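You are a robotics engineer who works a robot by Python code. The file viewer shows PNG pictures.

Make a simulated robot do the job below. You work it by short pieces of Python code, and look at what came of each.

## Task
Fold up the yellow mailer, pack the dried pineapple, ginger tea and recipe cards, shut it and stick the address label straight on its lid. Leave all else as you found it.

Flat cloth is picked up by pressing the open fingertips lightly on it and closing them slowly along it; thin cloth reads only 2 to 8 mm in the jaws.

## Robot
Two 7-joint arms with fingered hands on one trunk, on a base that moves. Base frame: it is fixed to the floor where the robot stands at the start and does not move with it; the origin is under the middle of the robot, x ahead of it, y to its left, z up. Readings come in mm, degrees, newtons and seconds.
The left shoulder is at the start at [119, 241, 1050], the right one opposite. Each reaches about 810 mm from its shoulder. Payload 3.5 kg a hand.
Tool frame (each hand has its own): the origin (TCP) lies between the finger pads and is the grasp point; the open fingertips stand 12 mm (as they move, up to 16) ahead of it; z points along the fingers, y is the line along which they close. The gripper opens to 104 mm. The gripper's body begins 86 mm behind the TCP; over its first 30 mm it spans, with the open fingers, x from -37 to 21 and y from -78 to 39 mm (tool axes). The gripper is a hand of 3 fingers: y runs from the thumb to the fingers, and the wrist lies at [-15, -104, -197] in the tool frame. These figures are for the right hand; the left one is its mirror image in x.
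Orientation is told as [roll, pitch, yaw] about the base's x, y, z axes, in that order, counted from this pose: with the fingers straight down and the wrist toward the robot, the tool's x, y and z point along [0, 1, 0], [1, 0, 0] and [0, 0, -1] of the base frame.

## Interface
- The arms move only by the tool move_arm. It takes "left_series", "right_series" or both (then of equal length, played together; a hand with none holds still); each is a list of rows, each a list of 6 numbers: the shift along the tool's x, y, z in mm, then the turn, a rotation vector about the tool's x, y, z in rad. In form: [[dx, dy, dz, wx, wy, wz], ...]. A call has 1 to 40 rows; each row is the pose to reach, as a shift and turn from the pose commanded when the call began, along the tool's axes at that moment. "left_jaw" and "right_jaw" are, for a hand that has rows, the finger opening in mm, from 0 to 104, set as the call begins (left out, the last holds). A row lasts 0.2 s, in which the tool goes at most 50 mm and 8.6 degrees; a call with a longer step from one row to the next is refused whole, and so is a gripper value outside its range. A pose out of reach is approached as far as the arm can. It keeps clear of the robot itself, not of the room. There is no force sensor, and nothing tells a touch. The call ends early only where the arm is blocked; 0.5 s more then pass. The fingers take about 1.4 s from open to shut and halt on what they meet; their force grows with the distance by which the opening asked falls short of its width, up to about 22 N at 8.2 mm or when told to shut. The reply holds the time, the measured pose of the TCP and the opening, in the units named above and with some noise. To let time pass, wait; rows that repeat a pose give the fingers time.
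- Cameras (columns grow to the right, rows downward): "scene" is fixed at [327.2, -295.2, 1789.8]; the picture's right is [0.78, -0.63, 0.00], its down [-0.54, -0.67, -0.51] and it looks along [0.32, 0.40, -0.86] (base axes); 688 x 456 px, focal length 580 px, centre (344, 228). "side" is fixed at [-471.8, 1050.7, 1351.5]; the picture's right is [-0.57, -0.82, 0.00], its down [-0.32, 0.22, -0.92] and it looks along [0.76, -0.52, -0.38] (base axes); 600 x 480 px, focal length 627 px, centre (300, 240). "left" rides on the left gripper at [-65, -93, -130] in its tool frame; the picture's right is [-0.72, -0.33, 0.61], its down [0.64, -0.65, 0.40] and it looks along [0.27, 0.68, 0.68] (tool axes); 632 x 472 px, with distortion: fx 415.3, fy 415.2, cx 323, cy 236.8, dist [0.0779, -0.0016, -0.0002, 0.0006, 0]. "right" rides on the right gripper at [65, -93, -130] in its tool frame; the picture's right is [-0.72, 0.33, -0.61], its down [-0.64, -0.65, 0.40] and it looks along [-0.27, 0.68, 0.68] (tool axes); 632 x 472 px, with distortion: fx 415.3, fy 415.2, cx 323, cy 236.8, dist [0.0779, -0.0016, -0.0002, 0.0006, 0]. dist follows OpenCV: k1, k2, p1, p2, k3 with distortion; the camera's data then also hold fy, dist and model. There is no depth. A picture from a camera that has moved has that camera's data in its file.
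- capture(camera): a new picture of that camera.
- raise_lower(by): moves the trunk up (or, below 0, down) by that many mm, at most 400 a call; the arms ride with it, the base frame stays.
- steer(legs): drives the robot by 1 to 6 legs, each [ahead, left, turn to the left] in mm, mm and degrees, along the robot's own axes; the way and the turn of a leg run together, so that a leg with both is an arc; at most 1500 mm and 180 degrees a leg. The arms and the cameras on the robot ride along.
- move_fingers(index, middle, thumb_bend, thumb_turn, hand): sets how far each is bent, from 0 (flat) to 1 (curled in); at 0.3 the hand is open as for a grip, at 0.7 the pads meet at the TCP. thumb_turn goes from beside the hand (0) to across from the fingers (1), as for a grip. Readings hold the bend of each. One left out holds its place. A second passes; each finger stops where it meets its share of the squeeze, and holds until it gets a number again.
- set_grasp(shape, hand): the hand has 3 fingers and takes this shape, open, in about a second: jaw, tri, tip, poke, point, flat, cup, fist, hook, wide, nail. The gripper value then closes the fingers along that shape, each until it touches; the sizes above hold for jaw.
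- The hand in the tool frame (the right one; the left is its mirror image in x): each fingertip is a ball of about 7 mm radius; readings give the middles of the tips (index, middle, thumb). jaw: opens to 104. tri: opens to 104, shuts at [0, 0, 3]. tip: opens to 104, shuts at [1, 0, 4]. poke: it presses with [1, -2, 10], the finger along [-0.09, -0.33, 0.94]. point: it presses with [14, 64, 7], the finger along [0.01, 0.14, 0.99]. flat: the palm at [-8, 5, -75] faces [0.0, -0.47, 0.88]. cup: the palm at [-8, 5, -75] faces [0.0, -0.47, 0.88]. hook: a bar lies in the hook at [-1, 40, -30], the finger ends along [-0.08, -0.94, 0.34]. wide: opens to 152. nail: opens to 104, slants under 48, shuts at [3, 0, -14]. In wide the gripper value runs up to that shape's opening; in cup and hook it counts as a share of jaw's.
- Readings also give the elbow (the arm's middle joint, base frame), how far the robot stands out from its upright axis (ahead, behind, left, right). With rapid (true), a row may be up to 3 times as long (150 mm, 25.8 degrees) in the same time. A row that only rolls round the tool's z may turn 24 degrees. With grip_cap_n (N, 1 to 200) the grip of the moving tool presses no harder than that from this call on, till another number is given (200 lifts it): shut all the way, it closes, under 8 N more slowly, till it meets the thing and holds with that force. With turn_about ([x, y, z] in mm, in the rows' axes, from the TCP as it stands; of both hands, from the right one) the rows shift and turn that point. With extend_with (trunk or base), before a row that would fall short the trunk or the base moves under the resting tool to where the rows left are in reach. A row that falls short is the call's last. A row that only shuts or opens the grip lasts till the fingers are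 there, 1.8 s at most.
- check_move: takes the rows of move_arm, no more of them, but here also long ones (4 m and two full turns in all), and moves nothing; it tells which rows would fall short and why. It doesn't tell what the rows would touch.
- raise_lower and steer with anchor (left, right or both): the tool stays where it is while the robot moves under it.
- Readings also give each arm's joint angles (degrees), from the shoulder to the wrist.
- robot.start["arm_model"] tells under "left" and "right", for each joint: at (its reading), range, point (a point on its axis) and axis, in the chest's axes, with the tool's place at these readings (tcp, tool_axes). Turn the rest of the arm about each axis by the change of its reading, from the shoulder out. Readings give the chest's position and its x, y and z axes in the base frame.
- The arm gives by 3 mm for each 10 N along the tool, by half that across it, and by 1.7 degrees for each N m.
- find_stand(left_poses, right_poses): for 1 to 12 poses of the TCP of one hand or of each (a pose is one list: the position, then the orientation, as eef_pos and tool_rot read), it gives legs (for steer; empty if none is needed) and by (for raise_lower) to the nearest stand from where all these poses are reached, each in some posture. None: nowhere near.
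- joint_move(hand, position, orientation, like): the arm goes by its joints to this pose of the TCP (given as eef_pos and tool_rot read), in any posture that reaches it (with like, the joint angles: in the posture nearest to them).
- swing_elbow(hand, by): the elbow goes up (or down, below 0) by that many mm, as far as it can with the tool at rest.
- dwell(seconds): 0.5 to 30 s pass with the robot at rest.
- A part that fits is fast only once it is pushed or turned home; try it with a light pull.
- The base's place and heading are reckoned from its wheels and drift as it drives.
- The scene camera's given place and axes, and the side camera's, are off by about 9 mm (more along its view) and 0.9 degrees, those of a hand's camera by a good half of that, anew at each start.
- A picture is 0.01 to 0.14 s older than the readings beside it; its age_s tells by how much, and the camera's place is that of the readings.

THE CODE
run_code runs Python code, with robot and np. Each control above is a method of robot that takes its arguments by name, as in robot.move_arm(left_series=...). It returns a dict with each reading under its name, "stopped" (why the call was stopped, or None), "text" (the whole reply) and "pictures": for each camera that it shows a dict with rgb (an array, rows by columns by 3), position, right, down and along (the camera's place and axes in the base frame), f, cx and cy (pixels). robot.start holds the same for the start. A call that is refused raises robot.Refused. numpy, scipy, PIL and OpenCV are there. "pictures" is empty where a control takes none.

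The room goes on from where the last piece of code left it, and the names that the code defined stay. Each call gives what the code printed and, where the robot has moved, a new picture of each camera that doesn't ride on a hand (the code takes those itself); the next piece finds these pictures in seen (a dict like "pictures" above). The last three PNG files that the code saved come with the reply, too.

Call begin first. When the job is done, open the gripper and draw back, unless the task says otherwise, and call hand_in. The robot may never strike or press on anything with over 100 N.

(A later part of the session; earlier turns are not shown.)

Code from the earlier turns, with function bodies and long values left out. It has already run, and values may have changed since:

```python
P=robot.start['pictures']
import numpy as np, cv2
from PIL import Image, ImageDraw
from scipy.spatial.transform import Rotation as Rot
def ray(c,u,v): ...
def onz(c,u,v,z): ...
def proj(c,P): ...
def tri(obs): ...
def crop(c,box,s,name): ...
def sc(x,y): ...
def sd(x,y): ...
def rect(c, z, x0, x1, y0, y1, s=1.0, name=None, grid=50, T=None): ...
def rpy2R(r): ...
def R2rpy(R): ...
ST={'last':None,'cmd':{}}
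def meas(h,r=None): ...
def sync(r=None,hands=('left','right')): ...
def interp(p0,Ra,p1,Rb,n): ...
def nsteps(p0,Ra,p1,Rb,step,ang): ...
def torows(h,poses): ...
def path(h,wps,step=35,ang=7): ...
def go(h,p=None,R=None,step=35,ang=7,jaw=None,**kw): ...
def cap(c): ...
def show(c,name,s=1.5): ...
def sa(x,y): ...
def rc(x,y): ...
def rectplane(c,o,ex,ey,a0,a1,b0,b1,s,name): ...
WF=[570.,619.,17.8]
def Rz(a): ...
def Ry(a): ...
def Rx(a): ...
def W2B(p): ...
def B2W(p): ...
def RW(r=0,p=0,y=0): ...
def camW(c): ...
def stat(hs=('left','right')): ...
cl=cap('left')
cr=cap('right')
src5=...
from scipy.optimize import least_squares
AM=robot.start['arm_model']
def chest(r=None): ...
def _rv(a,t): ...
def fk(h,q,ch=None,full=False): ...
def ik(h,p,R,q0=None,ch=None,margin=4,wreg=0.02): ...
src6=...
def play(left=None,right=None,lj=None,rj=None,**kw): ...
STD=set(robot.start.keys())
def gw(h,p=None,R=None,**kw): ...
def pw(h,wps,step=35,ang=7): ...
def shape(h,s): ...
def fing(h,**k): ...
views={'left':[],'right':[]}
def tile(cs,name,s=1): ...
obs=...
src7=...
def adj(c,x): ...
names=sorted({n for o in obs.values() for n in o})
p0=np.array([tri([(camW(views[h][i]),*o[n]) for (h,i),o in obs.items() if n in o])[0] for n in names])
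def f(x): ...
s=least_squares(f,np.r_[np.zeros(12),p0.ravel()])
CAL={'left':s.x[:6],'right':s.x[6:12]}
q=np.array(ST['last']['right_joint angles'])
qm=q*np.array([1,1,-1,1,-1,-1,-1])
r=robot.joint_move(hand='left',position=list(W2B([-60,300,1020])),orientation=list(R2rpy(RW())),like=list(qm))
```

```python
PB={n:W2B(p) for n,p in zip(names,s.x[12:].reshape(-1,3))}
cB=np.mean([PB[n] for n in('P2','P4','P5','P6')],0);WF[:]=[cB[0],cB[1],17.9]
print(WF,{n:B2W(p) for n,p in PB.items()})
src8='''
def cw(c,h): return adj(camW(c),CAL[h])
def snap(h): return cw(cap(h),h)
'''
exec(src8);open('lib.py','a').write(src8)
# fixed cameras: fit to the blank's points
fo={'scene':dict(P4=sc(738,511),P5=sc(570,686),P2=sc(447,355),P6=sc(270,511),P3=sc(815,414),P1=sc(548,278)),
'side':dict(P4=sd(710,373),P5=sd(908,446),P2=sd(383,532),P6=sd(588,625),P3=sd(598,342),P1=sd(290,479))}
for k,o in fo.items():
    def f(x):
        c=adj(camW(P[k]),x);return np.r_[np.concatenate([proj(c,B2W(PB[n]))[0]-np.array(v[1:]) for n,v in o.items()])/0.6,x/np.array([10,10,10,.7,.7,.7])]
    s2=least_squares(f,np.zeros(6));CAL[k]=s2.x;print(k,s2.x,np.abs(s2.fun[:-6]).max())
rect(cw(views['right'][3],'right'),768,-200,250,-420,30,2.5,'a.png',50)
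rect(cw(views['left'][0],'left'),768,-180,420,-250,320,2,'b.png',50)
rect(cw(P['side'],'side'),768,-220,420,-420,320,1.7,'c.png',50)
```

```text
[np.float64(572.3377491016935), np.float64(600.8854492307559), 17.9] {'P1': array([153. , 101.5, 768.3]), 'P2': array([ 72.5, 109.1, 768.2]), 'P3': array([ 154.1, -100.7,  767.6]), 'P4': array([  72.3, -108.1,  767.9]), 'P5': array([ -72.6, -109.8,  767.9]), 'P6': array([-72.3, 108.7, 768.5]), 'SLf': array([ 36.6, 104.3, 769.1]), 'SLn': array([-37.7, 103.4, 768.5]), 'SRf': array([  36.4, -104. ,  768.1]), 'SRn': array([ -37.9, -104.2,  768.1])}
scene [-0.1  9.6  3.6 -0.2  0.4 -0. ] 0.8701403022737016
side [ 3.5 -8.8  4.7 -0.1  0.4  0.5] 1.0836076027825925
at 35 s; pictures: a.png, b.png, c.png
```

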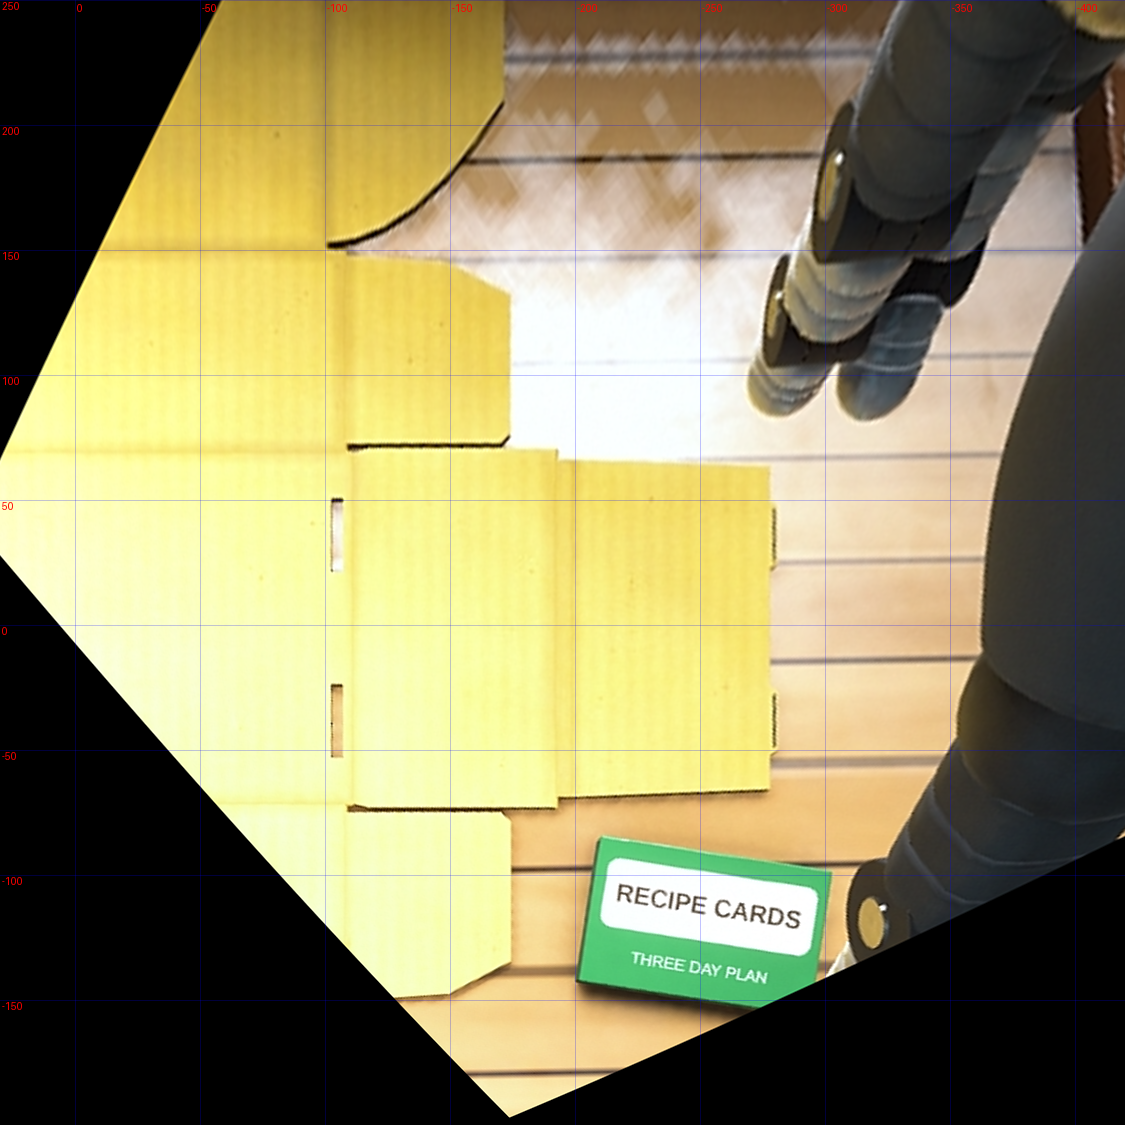

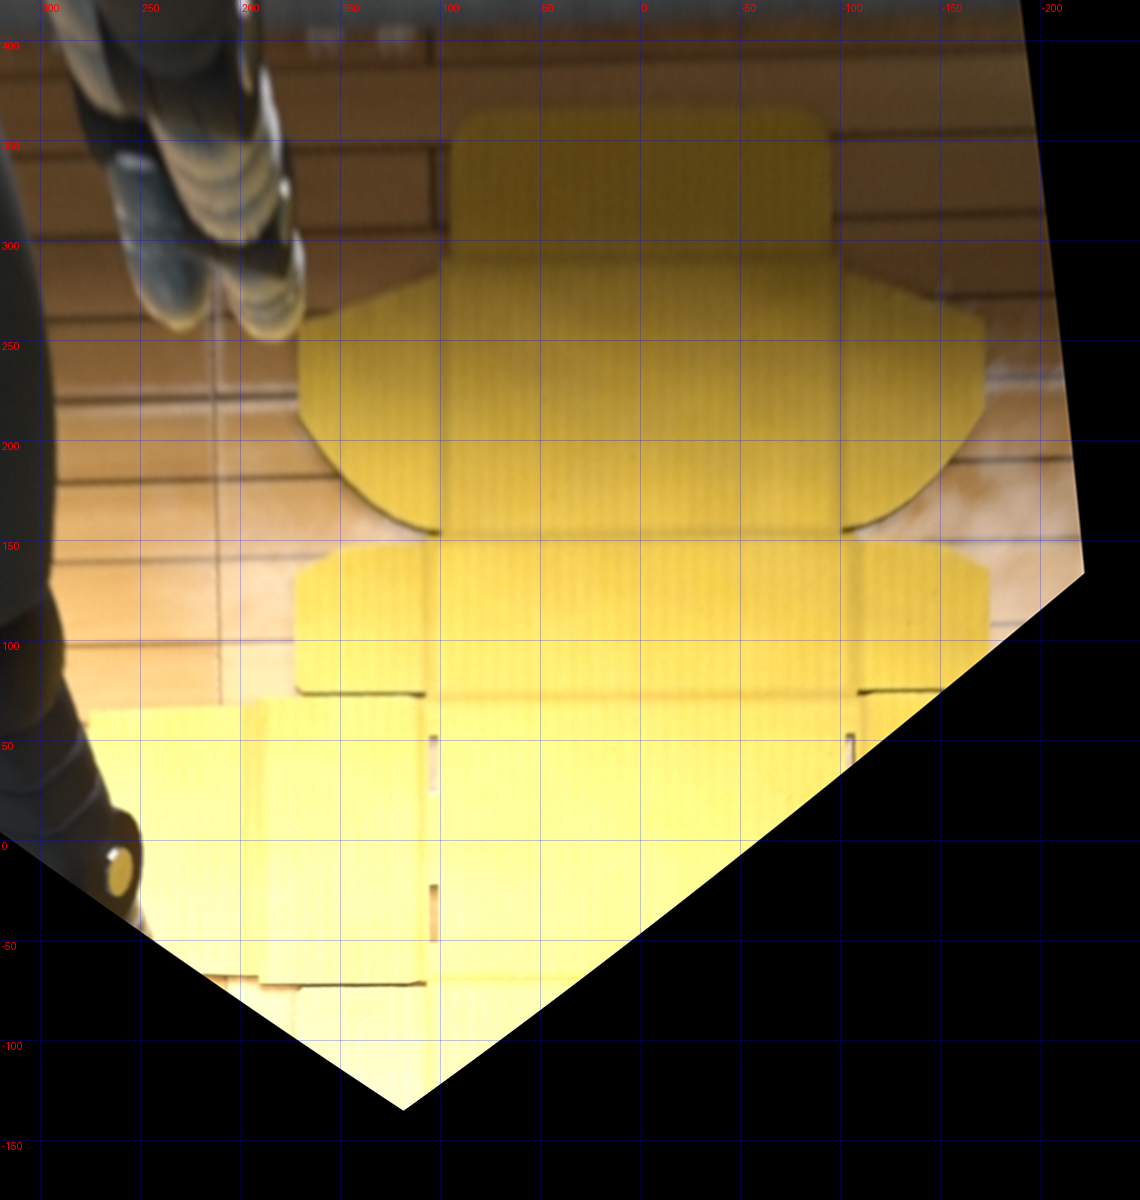

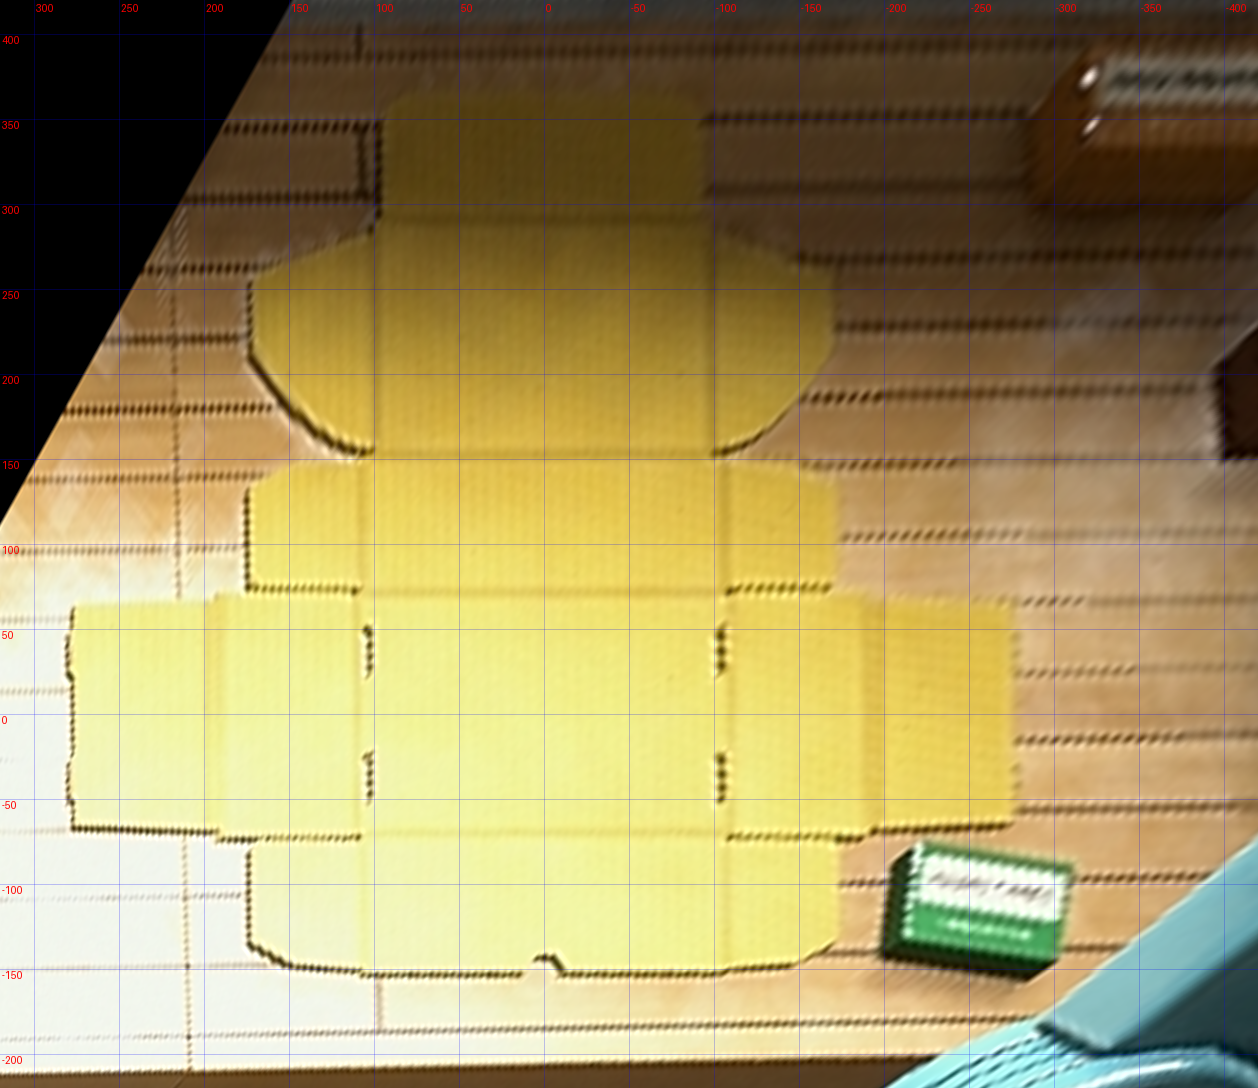

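```python
play(left=pw('left',[([-80,120,930],RW(0,0,-55))]),right=pw('right',[([0,-120,900],RW(0,0,0))]));stat()
ims=[]
def rep(tag):
    r=ST['last'];print(tag,r['right_grip_width'],r['right_bend'],r['right_fingertips'])
    c=snap('left');ims.append(c)
rep('jaw')
shape('right','nail');rep('nail')
gw('right',jaw=48);rep('nail48')
gw('right',jaw=20);rep('nail20')
tile(ims,'a.png')
```

```text
left W [-81.5 120.2 929.8] rpy [  0.1   0.4 -55.1] err [-1.5  0.2 -0.2] w 103.7 tips [-53.4  69.4 926.6] [-39.6  79.6 925.6] [-115.1  168.3  928.5] q [ 56.  37. -50. 107.  62. -72.  -1.] elb [-303.  415. 1048.]
right W [   1.2 -119.7  898.6] rpy [ 0.   0.  -0.1] err [ 1.2  0.3 -1.4] w 103.7 tips [  59.2 -113.8  895.4] [  59.7 -130.8  894.9] [ -57.4 -120.2  896.7] q [  66.   29.  -67.   95. -148.   78. -122.] elb [-277. -357. 1069.]
jaw 103.7 [0.3, 0.3, 0.3, 0.97] [[6.0, 57.9, 3.2], [-11.0, 58.5, 3.7], [-0.6, -58.6, 1.9]]
nail 102.9 [0.31, 0.9, 0.3, 0.97] [[1.5, 57.9, 2.8], [-8.5, -3.0, -42.6], [-0.6, -58.6, 1.9]]
nail48 47.0 [0.61, 0.93, 0.38, 1.0] [[1.0, 29.5, -13.9], [-9.1, -3.2, -47.4], [1.0, -31.1, -12.7]]
nail20 20.4 [0.72, 0.93, 0.5, 1.0] [[2.6, 17.0, -14.2], [-9.1, -3.2, -47.4], [2.9, -18.3, -14.8]]
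at 41 s; pictures: scene, side, a.png
```

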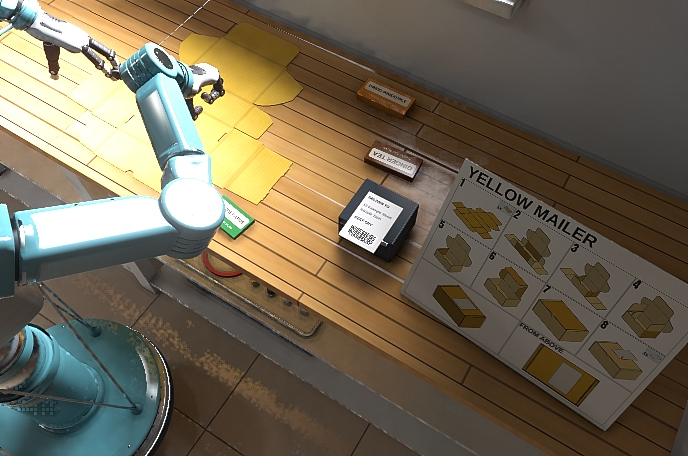

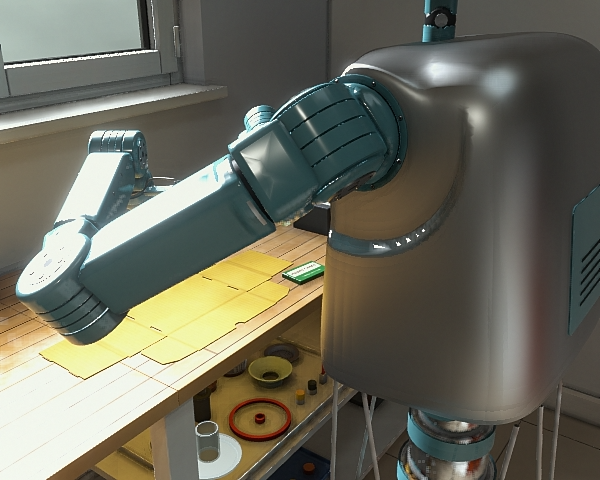

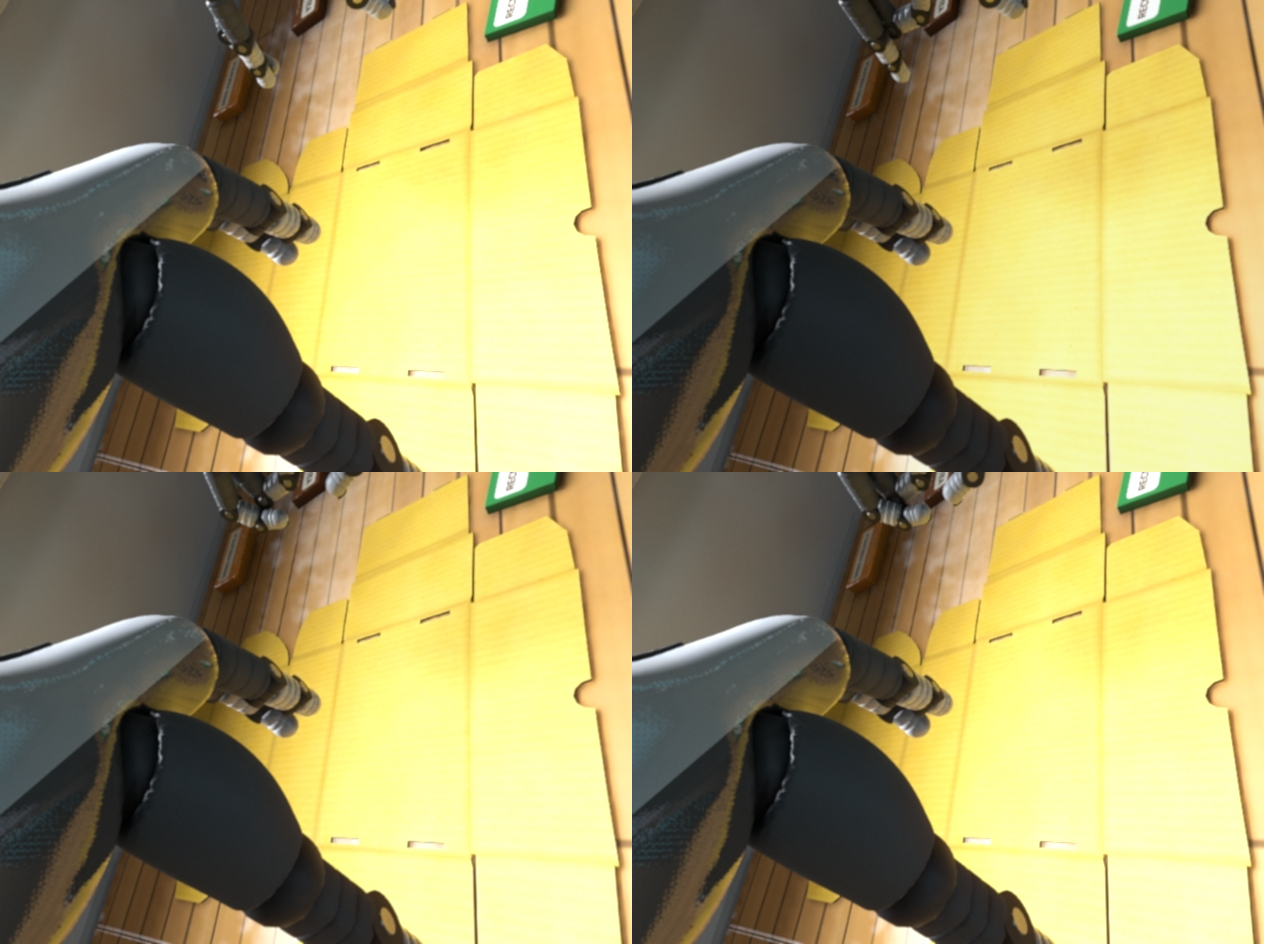

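```python
play(left=pw('left',[([-90,80,900],RW(-25,0,-45))]),right=pw('right',[([0,-70,850],RW(0,0,0))]));stat()
ims=[]
rep('nail20')
gw('right',jaw=48);rep('nail48')
shape('right','jaw');rep('jaw')
gw('right',jaw=0);rep('jaw0')
tile(ims,'a.png')
```

```text
left W [-88.6  79.5 899.9] rpy [-24.9   0.2 -45.1] err [ 1.4 -0.5 -0.1] w 103.7 tips [-52.5  33.9 899.7] [-42.1  45.  891.5] [-130.5  120.5  898.6] q [ 50.  32. -46.  95.  74. -67.   4.] elb [-311.  390. 1016.]
right W [  1.1 -69.9 849.9] rpy [ 0.1  0.  -0.1] err [ 1.1  0.1 -0.1] w 20.7 tips [ 18.1 -67.4 864.1] [ -2.1 -79.1 897.3] [-17.2 -67.  864.7] q [  62.   20.  -70.   86. -155.   75. -118.] elb [-272. -311. 1043.]
nail20 20.7 [0.72, 0.93, 0.5, 1.0] [[2.6, 17.0, -14.2], [-9.1, -3.2, -47.4], [2.9, -18.3, -14.8]]
nail48 48.6 [0.6, 0.93, 0.39, 1.0] [[0.6, 31.4, -13.7], [-9.1, -3.2, -47.4], [1.6, -31.2, -14.1]]
jaw 95.2 [0.31, 0.36, 0.33, 0.97] [[6.5, 56.7, 2.8], [-10.5, 50.9, 4.8], [1.8, -57.7, 2.3]]
jaw0 17.5 [0.37, 0.71, 0.74, 1.0] [[5.9, 49.7, 4.2], [-11.6, 3.0, 3.8], [0.6, -4.0, 2.8]]
at 50 s; pictures: scene, side, a.png
```

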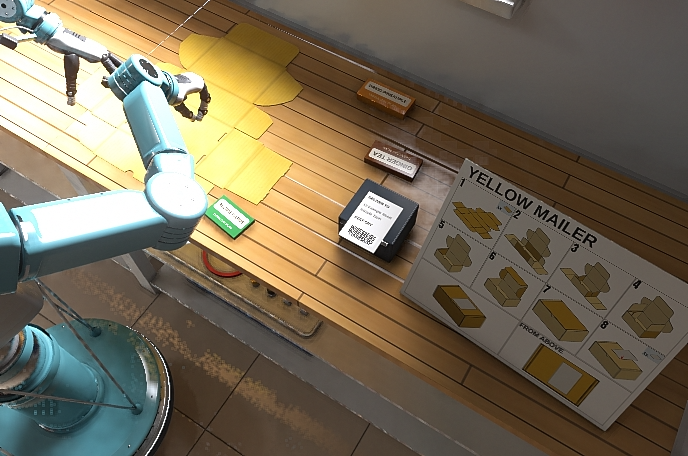

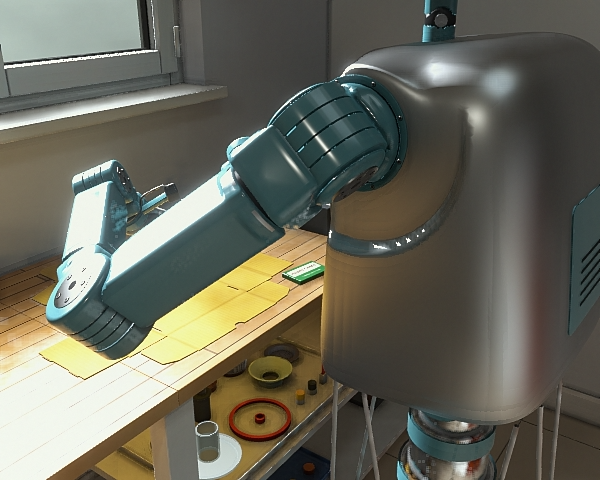

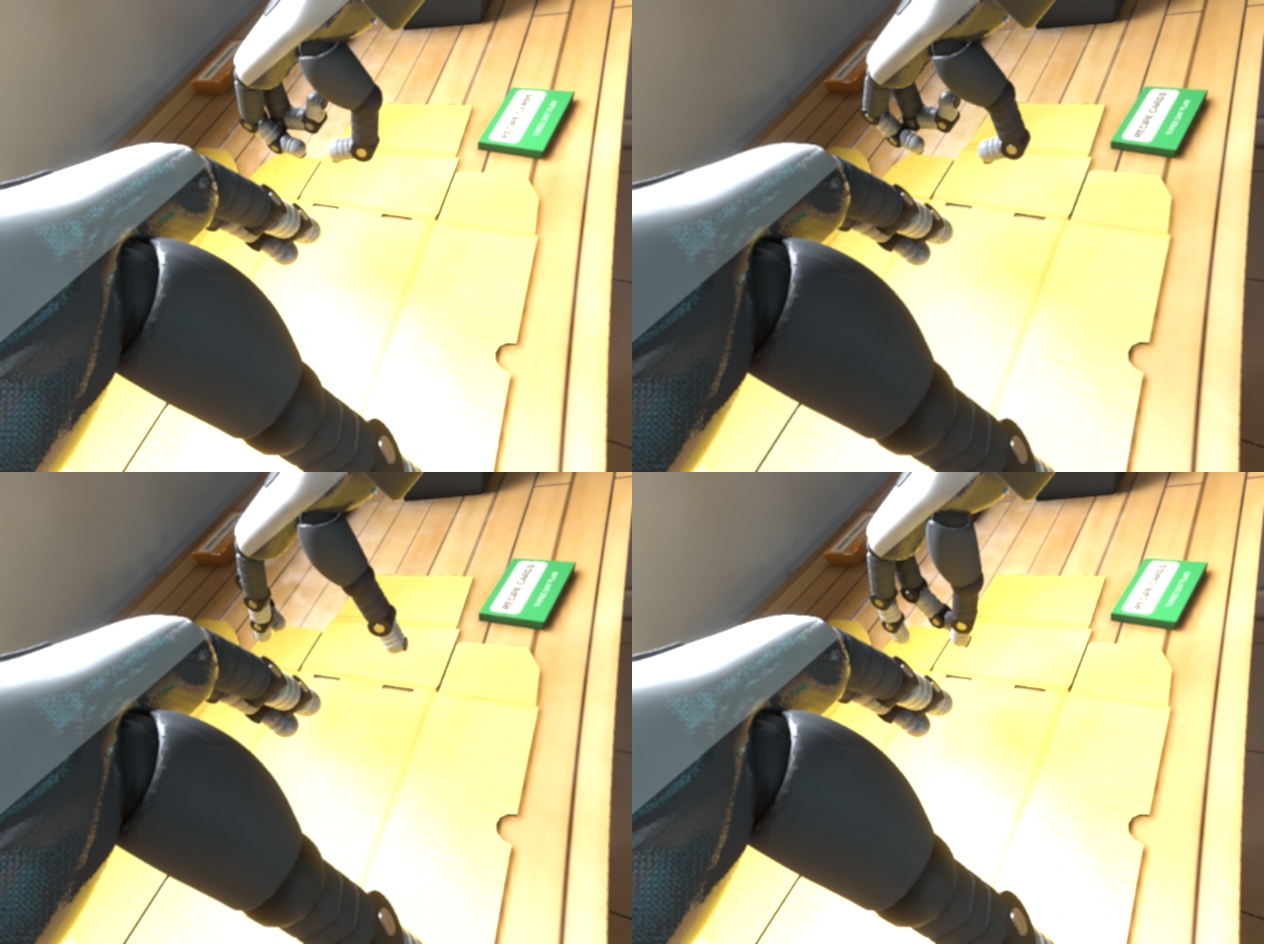

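```python
tile([Image.fromarray(c['rgb']).crop((220,20,430,190)).resize((840,680),Image.LANCZOS) for c in ims],'a.png',0.8)
gw('right',jaw=104)
ims=[]
def dwell(t):
    r=robot.dwell(seconds=t);ST['last']=r;return r
for sh in ['point','poke','flat','hook']:
    shape('right',sh);dwell(0.8);rep(sh)
tile([Image.fromarray(c['rgb']).crop((150,0,450,220)).resize((750,550),Image.LANCZOS) for c in ims],'b.png',0.8)
shape('right','jaw');dwell(1)
for j in (104,80,60,40,20,0):
    gw('right',jaw=j);r=ST['last'];print(j,r['right_grip_width'],r['right_bend'],r['right_fingertips'])
gw('right',jaw=104)
```

```text
point 95.8 [0.29, 1.0, 0.99, 0.87] [[14.0, 63.5, 0.0], [-9.5, -7.1, -57.8], [17.0, 31.1, -27.3]]
poke 0.0 [0.71, 0.93, 1.0, 1.0] [[1.6, 0.7, 2.7], [-9.2, -4.2, -46.5], [5.1, -3.1, -40.6]]
flat 0.1 [0.0, 0.0, 0.71, 0.0] [[11.2, 95.7, -24.6], [-11.8, 106.0, -19.4], [40.2, 56.5, -47.0]]
hook 40.2 [0.59, 0.53, 0.76, 0.13] [[8.5, 33.9, -15.6], [-11.1, 36.7, -10.9], [48.4, 48.1, -41.5]]
104 96.7 [0.3, 0.3, 0.34, 0.97] [[6.4, 59.1, 3.0], [-10.2, 59.1, 4.2], [0.6, -59.1, 1.8]]
80 80.5 [0.39, 0.39, 0.39, 0.99] [[6.3, 47.6, 4.2], [-10.6, 46.9, 4.4], [-0.2, -47.3, 3.2]]
60 58.6 [0.47, 0.47, 0.49, 1.0] [[6.2, 35.9, 4.1], [-10.7, 36.8, 4.1], [-0.1, -38.5, 2.8]]
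40 39.7 [0.55, 0.55, 0.54, 1.0] [[6.0, 26.1, 3.9], [-11.1, 27.2, 3.4], [-0.1, -27.9, 2.6]]
20 18.5 [0.63, 0.62, 0.63, 1.0] [[5.7, 15.2, 3.5], [-10.9, 16.7, 4.8], [0.5, -15.5, 3.1]]
0 0.0 [0.7, 0.71, 0.7, 1.0] [[4.3, 2.5, 3.9], [-10.5, 2.1, 3.5], [-1.3, -3.7, 2.2]]
at 76 s; pictures: scene, side, a.png, b.png
```

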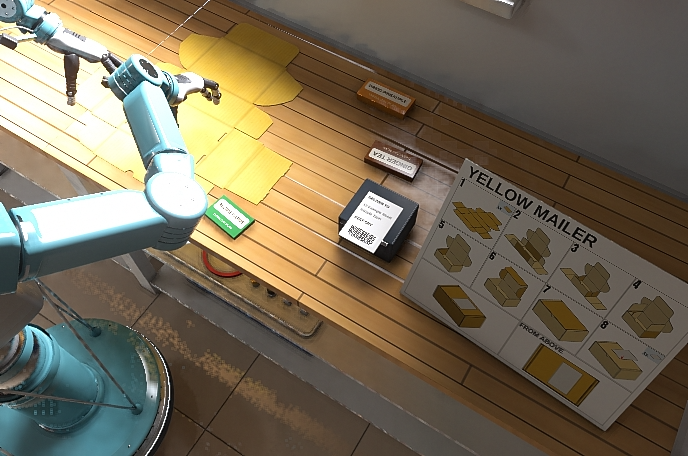

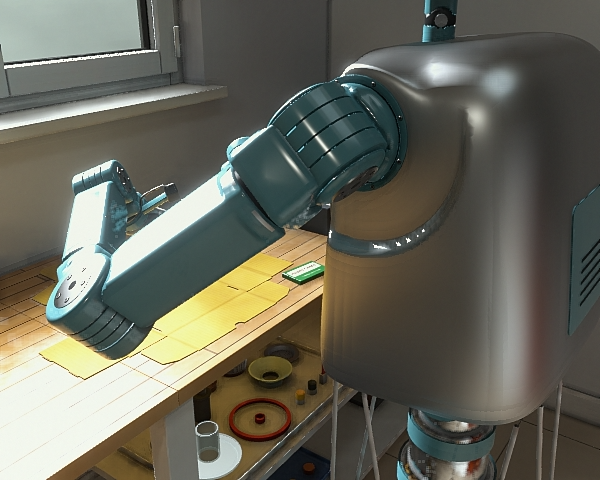

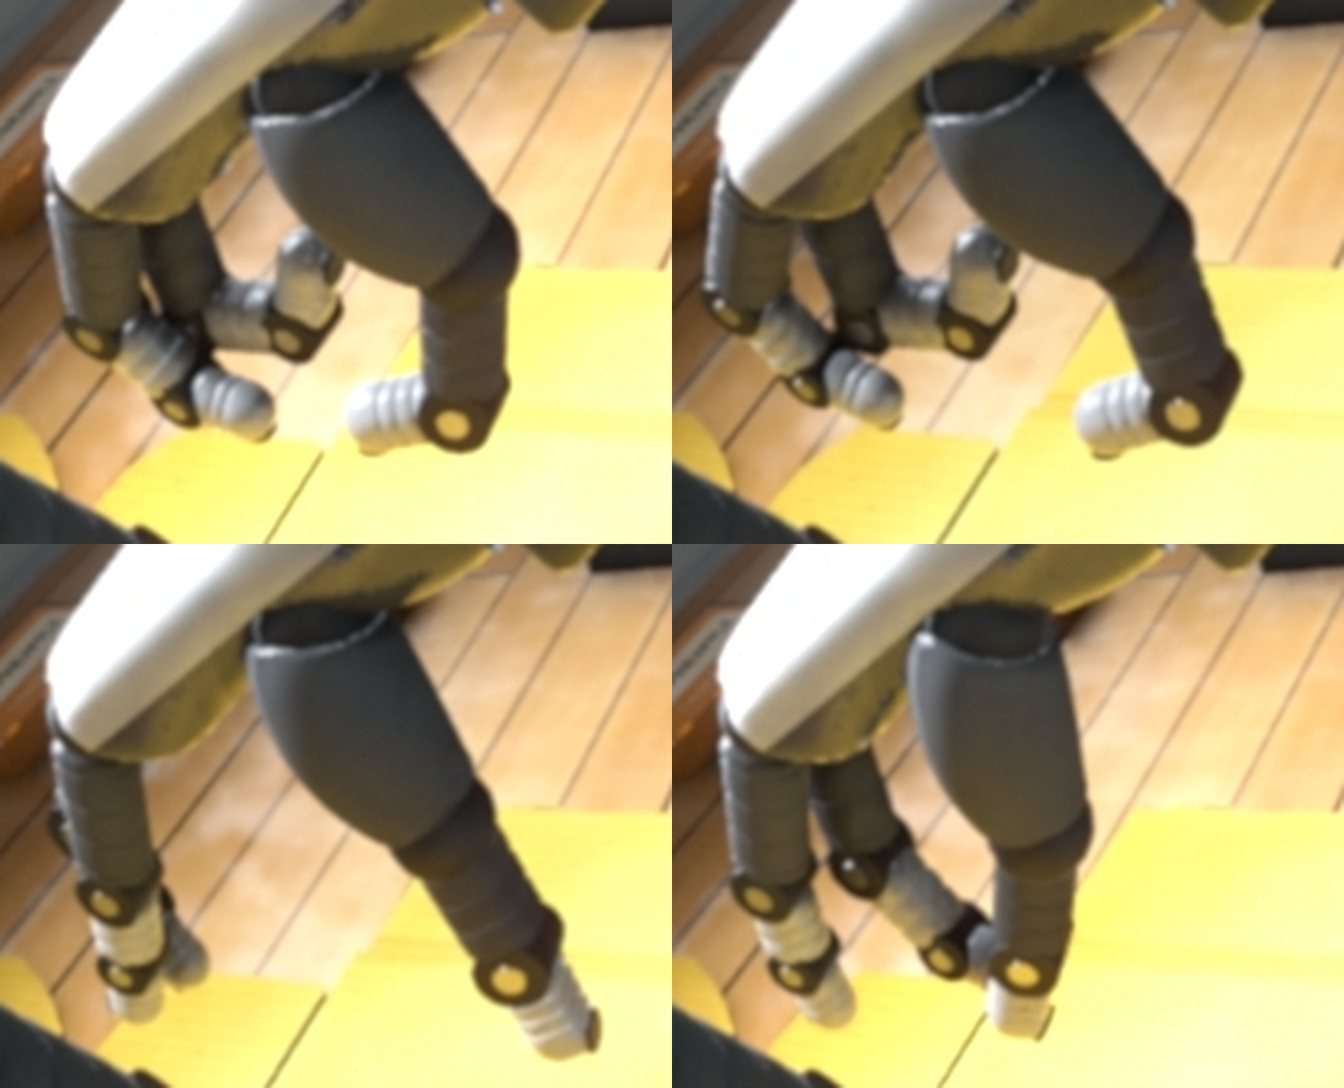

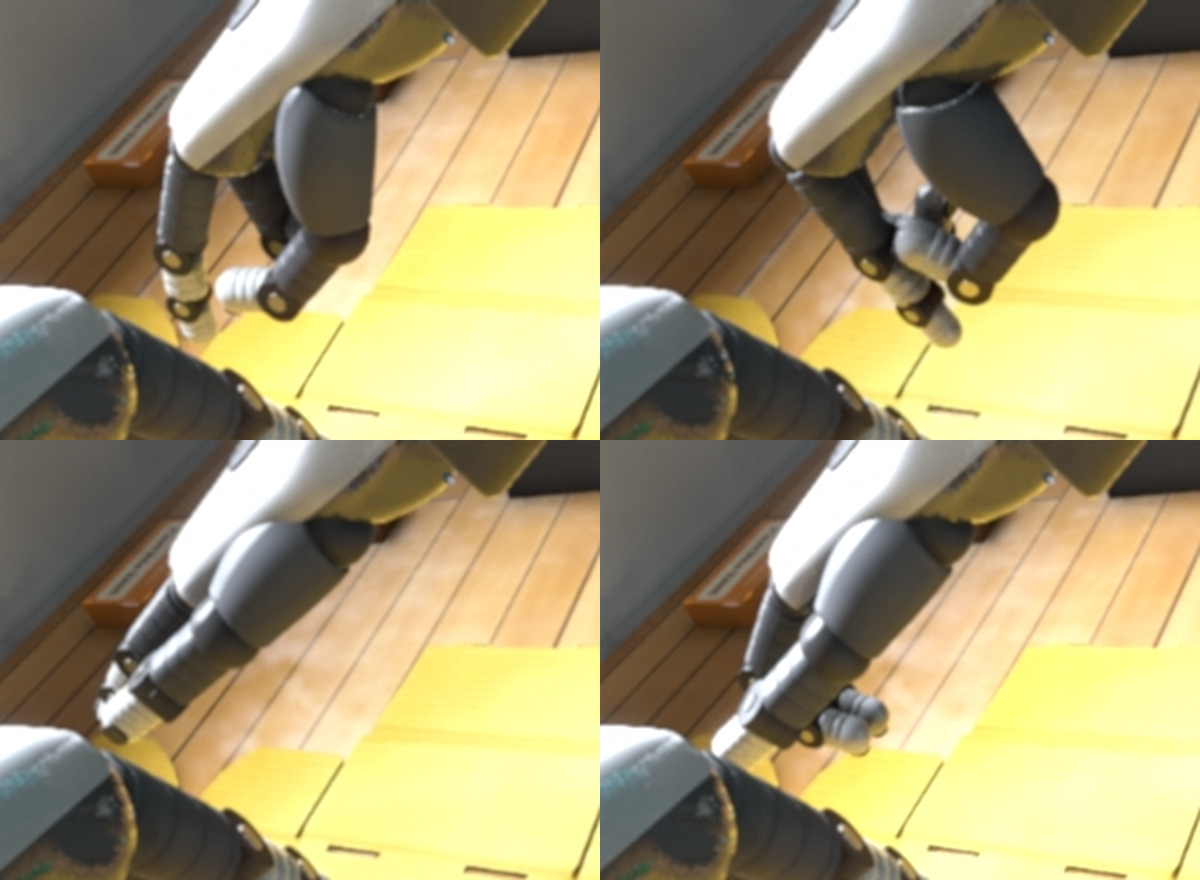

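```python
src9='''
def dwell(t):
    r=robot.dwell(seconds=t);ST['last']=r;return r
def tipsW(h):
    p,R=meas(h);return B2W(p+np.array(ST['last'][h+'_fingertips'])@R.T)
def cmdW(h): return B2W(ST['cmd'][h][0])
def tile(cs,name,s=1):
    ims=[Image.fromarray(c['rgb']) if isinstance(c,dict) else c for c in cs];w,h=ims[0].size
    o=Image.new('RGB',(w*2,h*((len(ims)+1)//2)))
    for i,m in enumerate(ims): o.paste(m,((i%2)*w,(i//2)*h))
    o.resize((int(o.width*s),int(o.height*s)),Image.LANCZOS).save(name)
'''
exec(src9);open('lib.py','a').write(src9)
play(right=pw('right',[([-100,-200,900],RW(0,0,0))]),left=pw('left',[([10,55,830],RW(0,0,-60))]),lj=50)
gw('left',[10,55,788],step=15)
for z in np.arange(786,773,-1.5):
    gw('left',[10,55,z]);t=tipsW('left');print(z,B2W(meas('left')[0]),t[:,2],ST['last']['left_fingertips'],ST['last']['left_tool_rot'])
    if B2W(meas('left')[0])[2]-z>2.5: break
```

```text
786.0 [  9.1  54.3 785. ] [780.7 780.4 782.2] [[-5.3, 31.5, 4.1], [10.5, 31.9, 4.4], [0.1, -31.5, 3.0]] [0.0, 0.3, -42.0]
784.5 [  9.   55.4 782.6] [778.3 778.  779.8] [[-5.3, 31.5, 4.1], [10.5, 31.9, 4.4], [0.1, -31.5, 3.0]] [0.0, 0.3, -42.0]
783.0 [  8.8  55.2 781.7] [777.4 777.1 778.9] [[-5.3, 31.5, 4.1], [10.5, 31.9, 4.4], [0.1, -31.5, 3.0]] [0.0, 0.3, -42.0]
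781.5 [  9.   56.2 780.4] [776.1 775.8 777.6] [[-5.3, 31.5, 4.1], [10.5, 31.9, 4.4], [0.1, -31.5, 3.0]] [0.0, 0.3, -42.0]
780.0 [ 10.2  56.2 778.5] [774.2 773.9 775.7] [[-5.3, 31.5, 4.1], [10.5, 31.9, 4.4], [0.1, -31.5, 3.0]] [0.0, 0.3, -42.0]
778.5 [  9.1  54.6 776.5] [772.2 771.9 773.7] [[-5.3, 31.5, 4.1], [10.5, 31.9, 4.4], [0.1, -31.5, 3.0]] [0.0, 0.3, -42.0]
777.0 [  9.4  55.1 775.3] [771.  770.7 772.5] [[-5.3, 31.5, 4.1], [10.5, 31.9, 4.4], [0.1, -31.5, 3.0]] [0.0, 0.3, -42.0]
775.5 [  9.6  54.8 775. ] [770.8 770.5 772.1] [[-5.3, 31.5, 4.1], [10.5, 31.9, 4.4], [0.1, -31.5, 3.0]] [0.1, 0.2, -42.0]
774.0 [ 10.   54.7 775.1] [771.  770.7 772.1] [[-5.3, 31.5, 4.1], [10.5, 31.9, 4.4], [0.1, -31.5, 3.0]] [0.0, 0.0, -42.1]
at 86 s; pictures: scene, side
```

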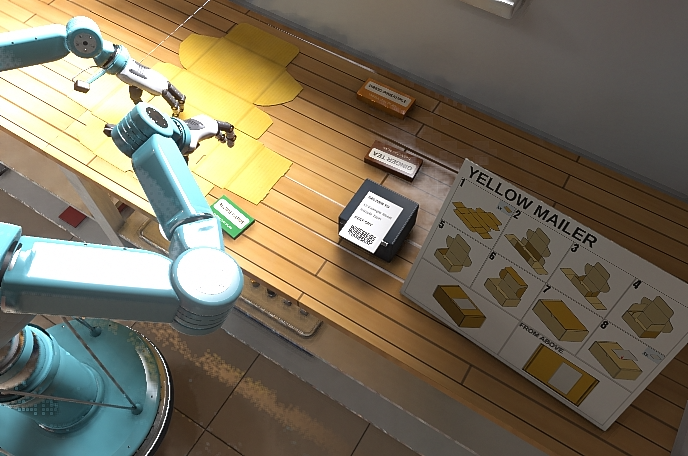

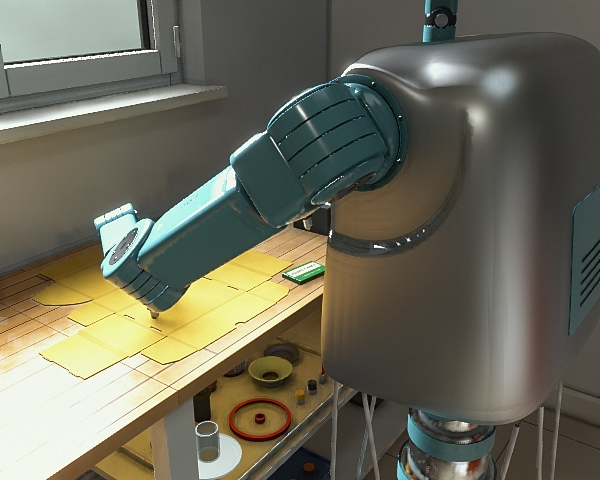

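```python
def f(x):
    X=x[12:].reshape(-1,3);res=[]
    for (h,i),o in obs.items():
        c=adj(camW(views[h][i]),x[:6] if h=='left' else x[6:12])
        for n,uv in o.items(): res+=list((proj(c,X[names.index(n)])[0]-(np.array(uv)-.5))/1.0)
    res+=list(x[:12]/np.array([3.5,3.5,3.5,.35,.35,.35]*2))
    res+=list((X[:,2]-763.7)/0.5)
    return np.array(res)
s=least_squares(f,np.r_[np.zeros(12),np.array([B2W(PB[n]) for n in names]).ravel()])
np.set_printoptions(precision=2);print(s.x[:12],np.sqrt(np.mean(s.fun**2)));np.set_printoptions(precision=1)
for n,p in zip(names,s.x[12:].reshape(-1,3)): print(n,p)
CAL['left']=s.x[:6];CAL['right']=s.x[6:12]
gw('left',[10,55,772]);stat()
shape('right','nail');dwell(0.5);gw('right',jaw=46)
gw('right',[-140,-60,830],RW(0,0,0));stat()
cl=snap('left');cr=snap('right')
def mark(c,pts,s=1.5,col=(255,0,0)):
    im=Image.fromarray(c['rgb']);im=im.resize((int(im.width*s),int(im.height*s)),Image.LANCZOS);d=ImageDraw.Draw(im)
    for p in proj(c,pts): 
        x,y=(p+.5)*s;d.line([(x-4,y),(x+4,y)],fill=col);d.line([(x,y-4),(x,y+4)],fill=col)
    return im
T=np.r_[tipsW('left'),tipsW('right')]
mark(cl,T,2).save('a.png');mark(cr,T,2).save('b.png')
```

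```text
[ 0.38 -7.05  0.94  0.37 -0.13 -0.4   5.79 -0.43  3.27 -0.17  0.07 -0.02] 0.873289194688352
P1 [153.4 101.9 763.7]
P2 [ 72.8 109.5 763.8]
P3 [ 154.4 -100.9  763.4]
P4 [  72.6 -108.3  763.6]
P5 [ -72.8 -110.1  763.7]
P6 [-72.7 109.  763.9]
SLf [ 36.8 104.7 764.3]
SLn [-37.9 103.7 763.9]
SRf [  36.7 -104.3  763.7]
SRn [ -38.  -104.5  763.7]
left W [ 10.4  54.5 775.1] rpy [  0.   0. -60.] err [ 0.4 -0.5  3.1] w 51.2 tips [ 21.6  24.6 771. ] [ 35.5  32.2 770.7] [ -6.8  83.8 772.6] q [ 57.  12. -55.  54.  64. -52. -34.] elb [-270.  287. 1022.]
right W [ -99.2 -199.9  899.8] rpy [ 0.1 -0.1 -0.1] err [ 0.8  0.1 -0.2] w 96.2 tips [ -41.1 -194.8  896.9] [ -40.3 -210.8  895.4] [-158.7 -199.9  898.5] q [  57.   52.  -65.  123. -147.   79. -115.] elb [-352. -452. 1079.]
left W [ 10.   53.9 774.5] rpy [  0.2  -0.2 -59.9] err [ 0.  -1.1  2.5] w 50.1 tips [ 20.2  24.1 770.6] [ 35.1  31.6 770.2] [ -6.2  82.6 771.6] q [ 57.  12. -55.  55.  64. -52. -34.] elb [-268.  289. 1018.]
right W [-138.2  -60.1  830. ] rpy [-0.1 -0.1 -0.2] err [ 1.8 -0.1  0. ] w 45.7 tips [-109.1  -59.1  844.5] [-142.1  -69.6  877.3] [-169.3  -59.2  844.7] q [  56.   28.  -81.  116. -164.   89.  -99.] elb [-303. -347. 1022.]
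at 94 s; pictures: scene, side, a.png, b.png
```

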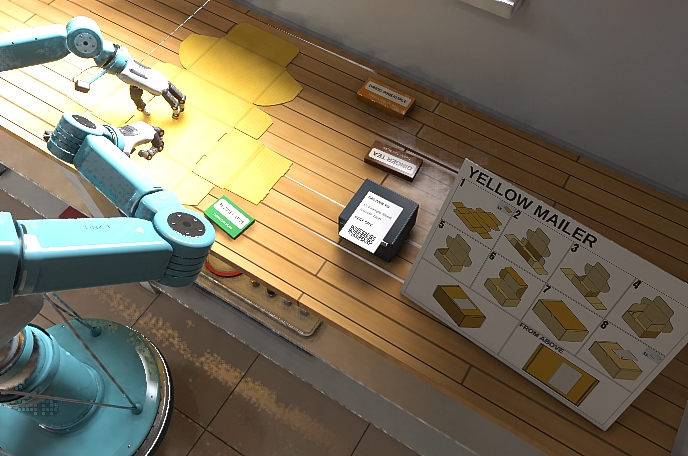

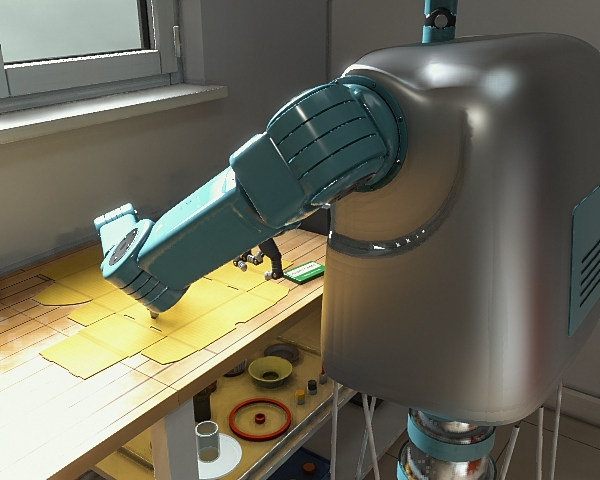

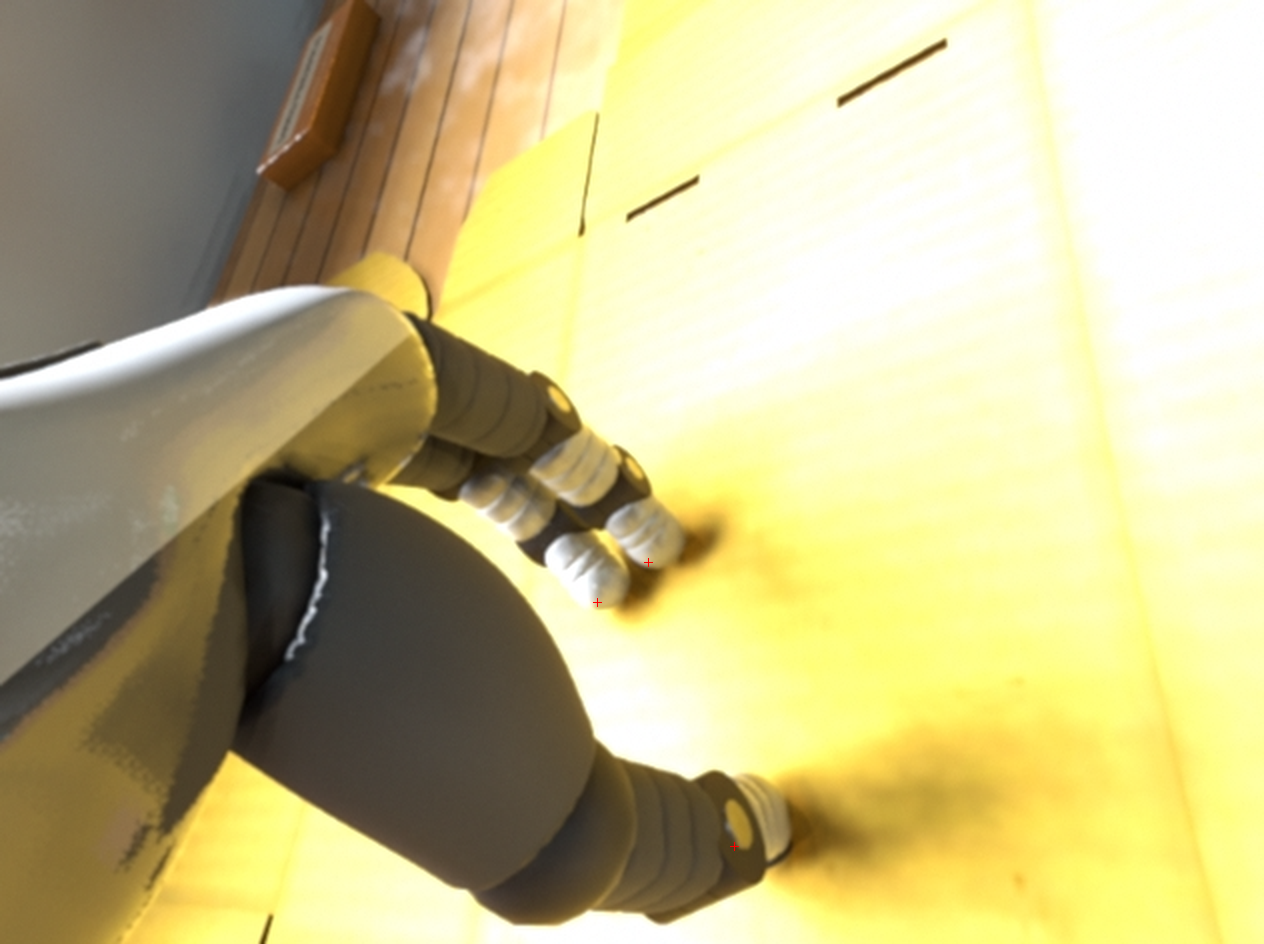

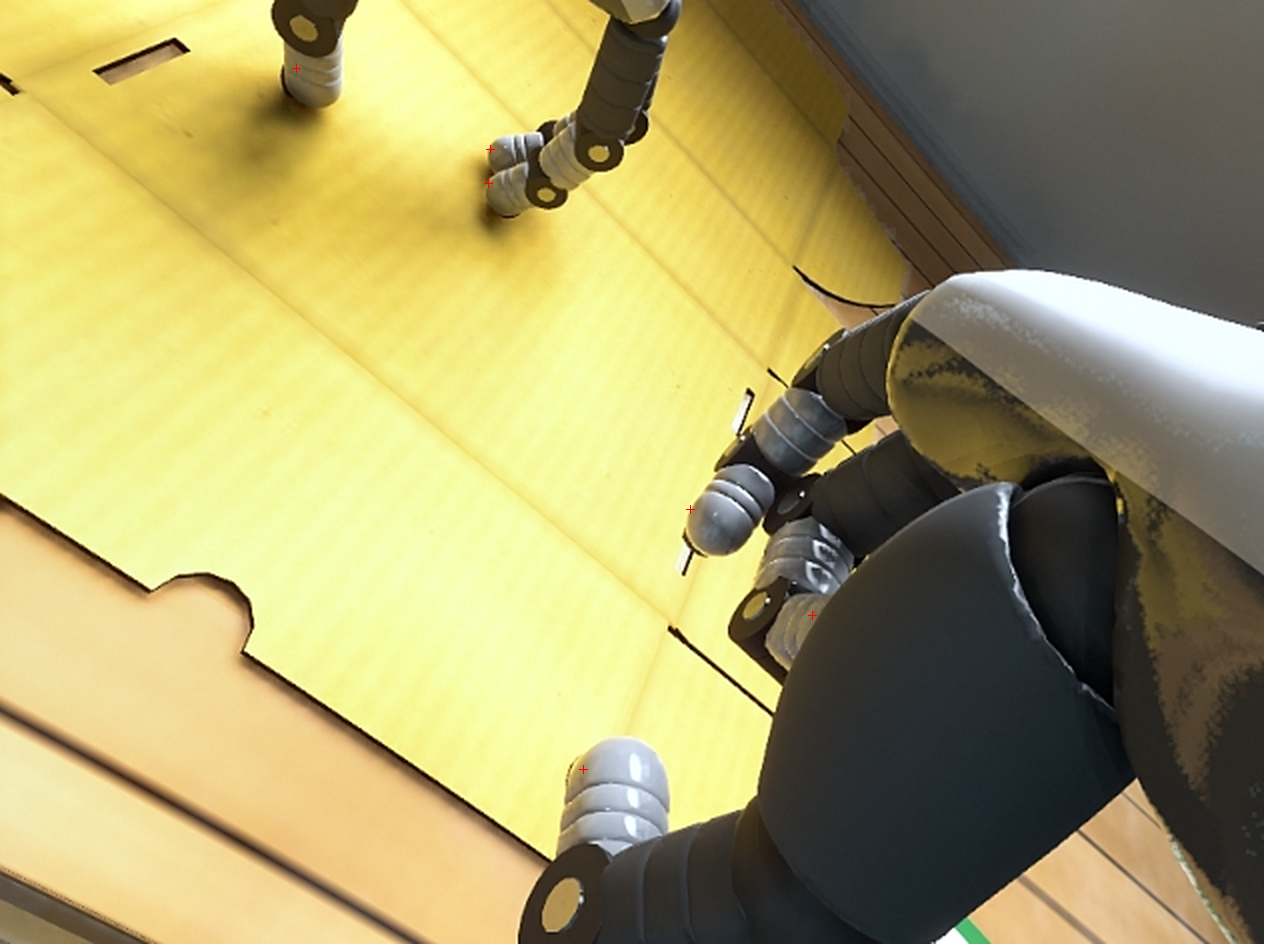

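```python
rawl=camW(cap('left'));rawr=camW(cap('right'))
TL=tipsW('left');TR=tipsW('right')
ft=[('left',rawl,TL[0],(648,535)),('left',rawl,TL[1],(594,574)),('right',rawr,TR[0],(721,522)),('right',rawr,TR[2],(617,786)),('right',rawr,TL[2],(312,82)),('right',rawr,TL[0],(508,196)),('right',rawr,TL[1],(508,155))]
def f(x):
    X=x[12:].reshape(-1,3);res=[]
    for (h,i),o in obs.items():
        c=adj(camW(views[h][i]),x[:6] if h=='left' else x[6:12])
        for n,uv in o.items(): res+=list((proj(c,X[names.index(n)])[0]-(np.array(uv)-.5))/1.3)
    res+=list(x[:12]/np.array([3.5,3.5,3.5,.35,.35,.35]*2))
    res+=list((X[:,2]-763.7)/0.5)
    for h,c,p,uv in ft: res+=list((proj(adj(c,x[:6] if h=='left' else x[6:12]),p)[0]-(np.array(uv)/2-.5))/1.5)
    return np.array(res)
s=least_squares(f,s.x)
np.set_printoptions(precision=2);print(s.x[:12],np.sqrt(np.mean(s.fun**2)),s.fun[-14:]*1.5,s.fun[:90]*1.3);np.set_printoptions(precision=1)
for n,p in zip(names,s.x[12:].reshape(-1,3)): print(n,p)
for h,c,p,uv in ft: print(proj(c,p)[0]-(np.array(uv)/2-.5))
```

```text
[ 1.58 -1.15 -0.01  0.33 -0.4  -0.74  0.14 -2.76  3.46 -0.04  0.09 -0.15] 0.7890762219775759 [-0.4   0.22  0.96  1.11 -1.98  0.34  0.63  0.27  2.12 -1.7  -1.43 -2.15
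 -0.66  1.72] [-0.66  1.21 -0.32  0.15  0.22  0.14 -0.85  0.17 -0.71  0.6  -0.23  1.43
 -0.76  0.59 -0.89 -0.14  0.07 -0.17 -0.18  0.49  0.15  0.65  0.34  1.01
  1.21  0.4   1.66  1.13  0.29  1.02  1.12  0.16  0.15 -1.4  -0.47 -0.67
  0.73 -1.32  0.36 -0.81  0.51 -0.97 -0.08 -1.18 -0.1  -0.17 -0.45 -0.92
 -0.11 -0.02 -0.28  0.06 -1.47  1.42  0.12  1.53 -0.21  0.23 -0.63  0.41
  0.79  1.25 -1.21  1.19  1.04  1.02 -0.49 -1.43 -0.03 -1.51 -0.7  -2.27
  0.06 -3.35  0.14 -2.27 -0.93 -2.19  0.5  -1.98  2.94 -0.54  1.03  0.18
  1.33 -0.34  1.62  1.34 -0.04  0.54]
P1 [150.2 106.8 763.6]
P2 [ 69.7 113.9 763.6]
P3 [152.  -95.1 763.5]
P4 [  70.2 -102.9  763.7]
P5 [ -73.9 -104.7  763.7]
P6 [-76.2 112.5 763.8]
SLf [ 34. 109. 764.]
SLn [-41.5 107.5 763.8]
SRf [ 34.5 -98.8 763.7]
SRn [-39.3 -99.  763.7]
[ 0.5 -4.6]
[ 2.1 -3.3]
[-1.6 -6.4]
[  2.5 -12.1]
[ 4.9 -2.7]
[-0.  -3.9]
[0.6 0.2]
at 94 s; pictures: none, as the robot has not moved
```

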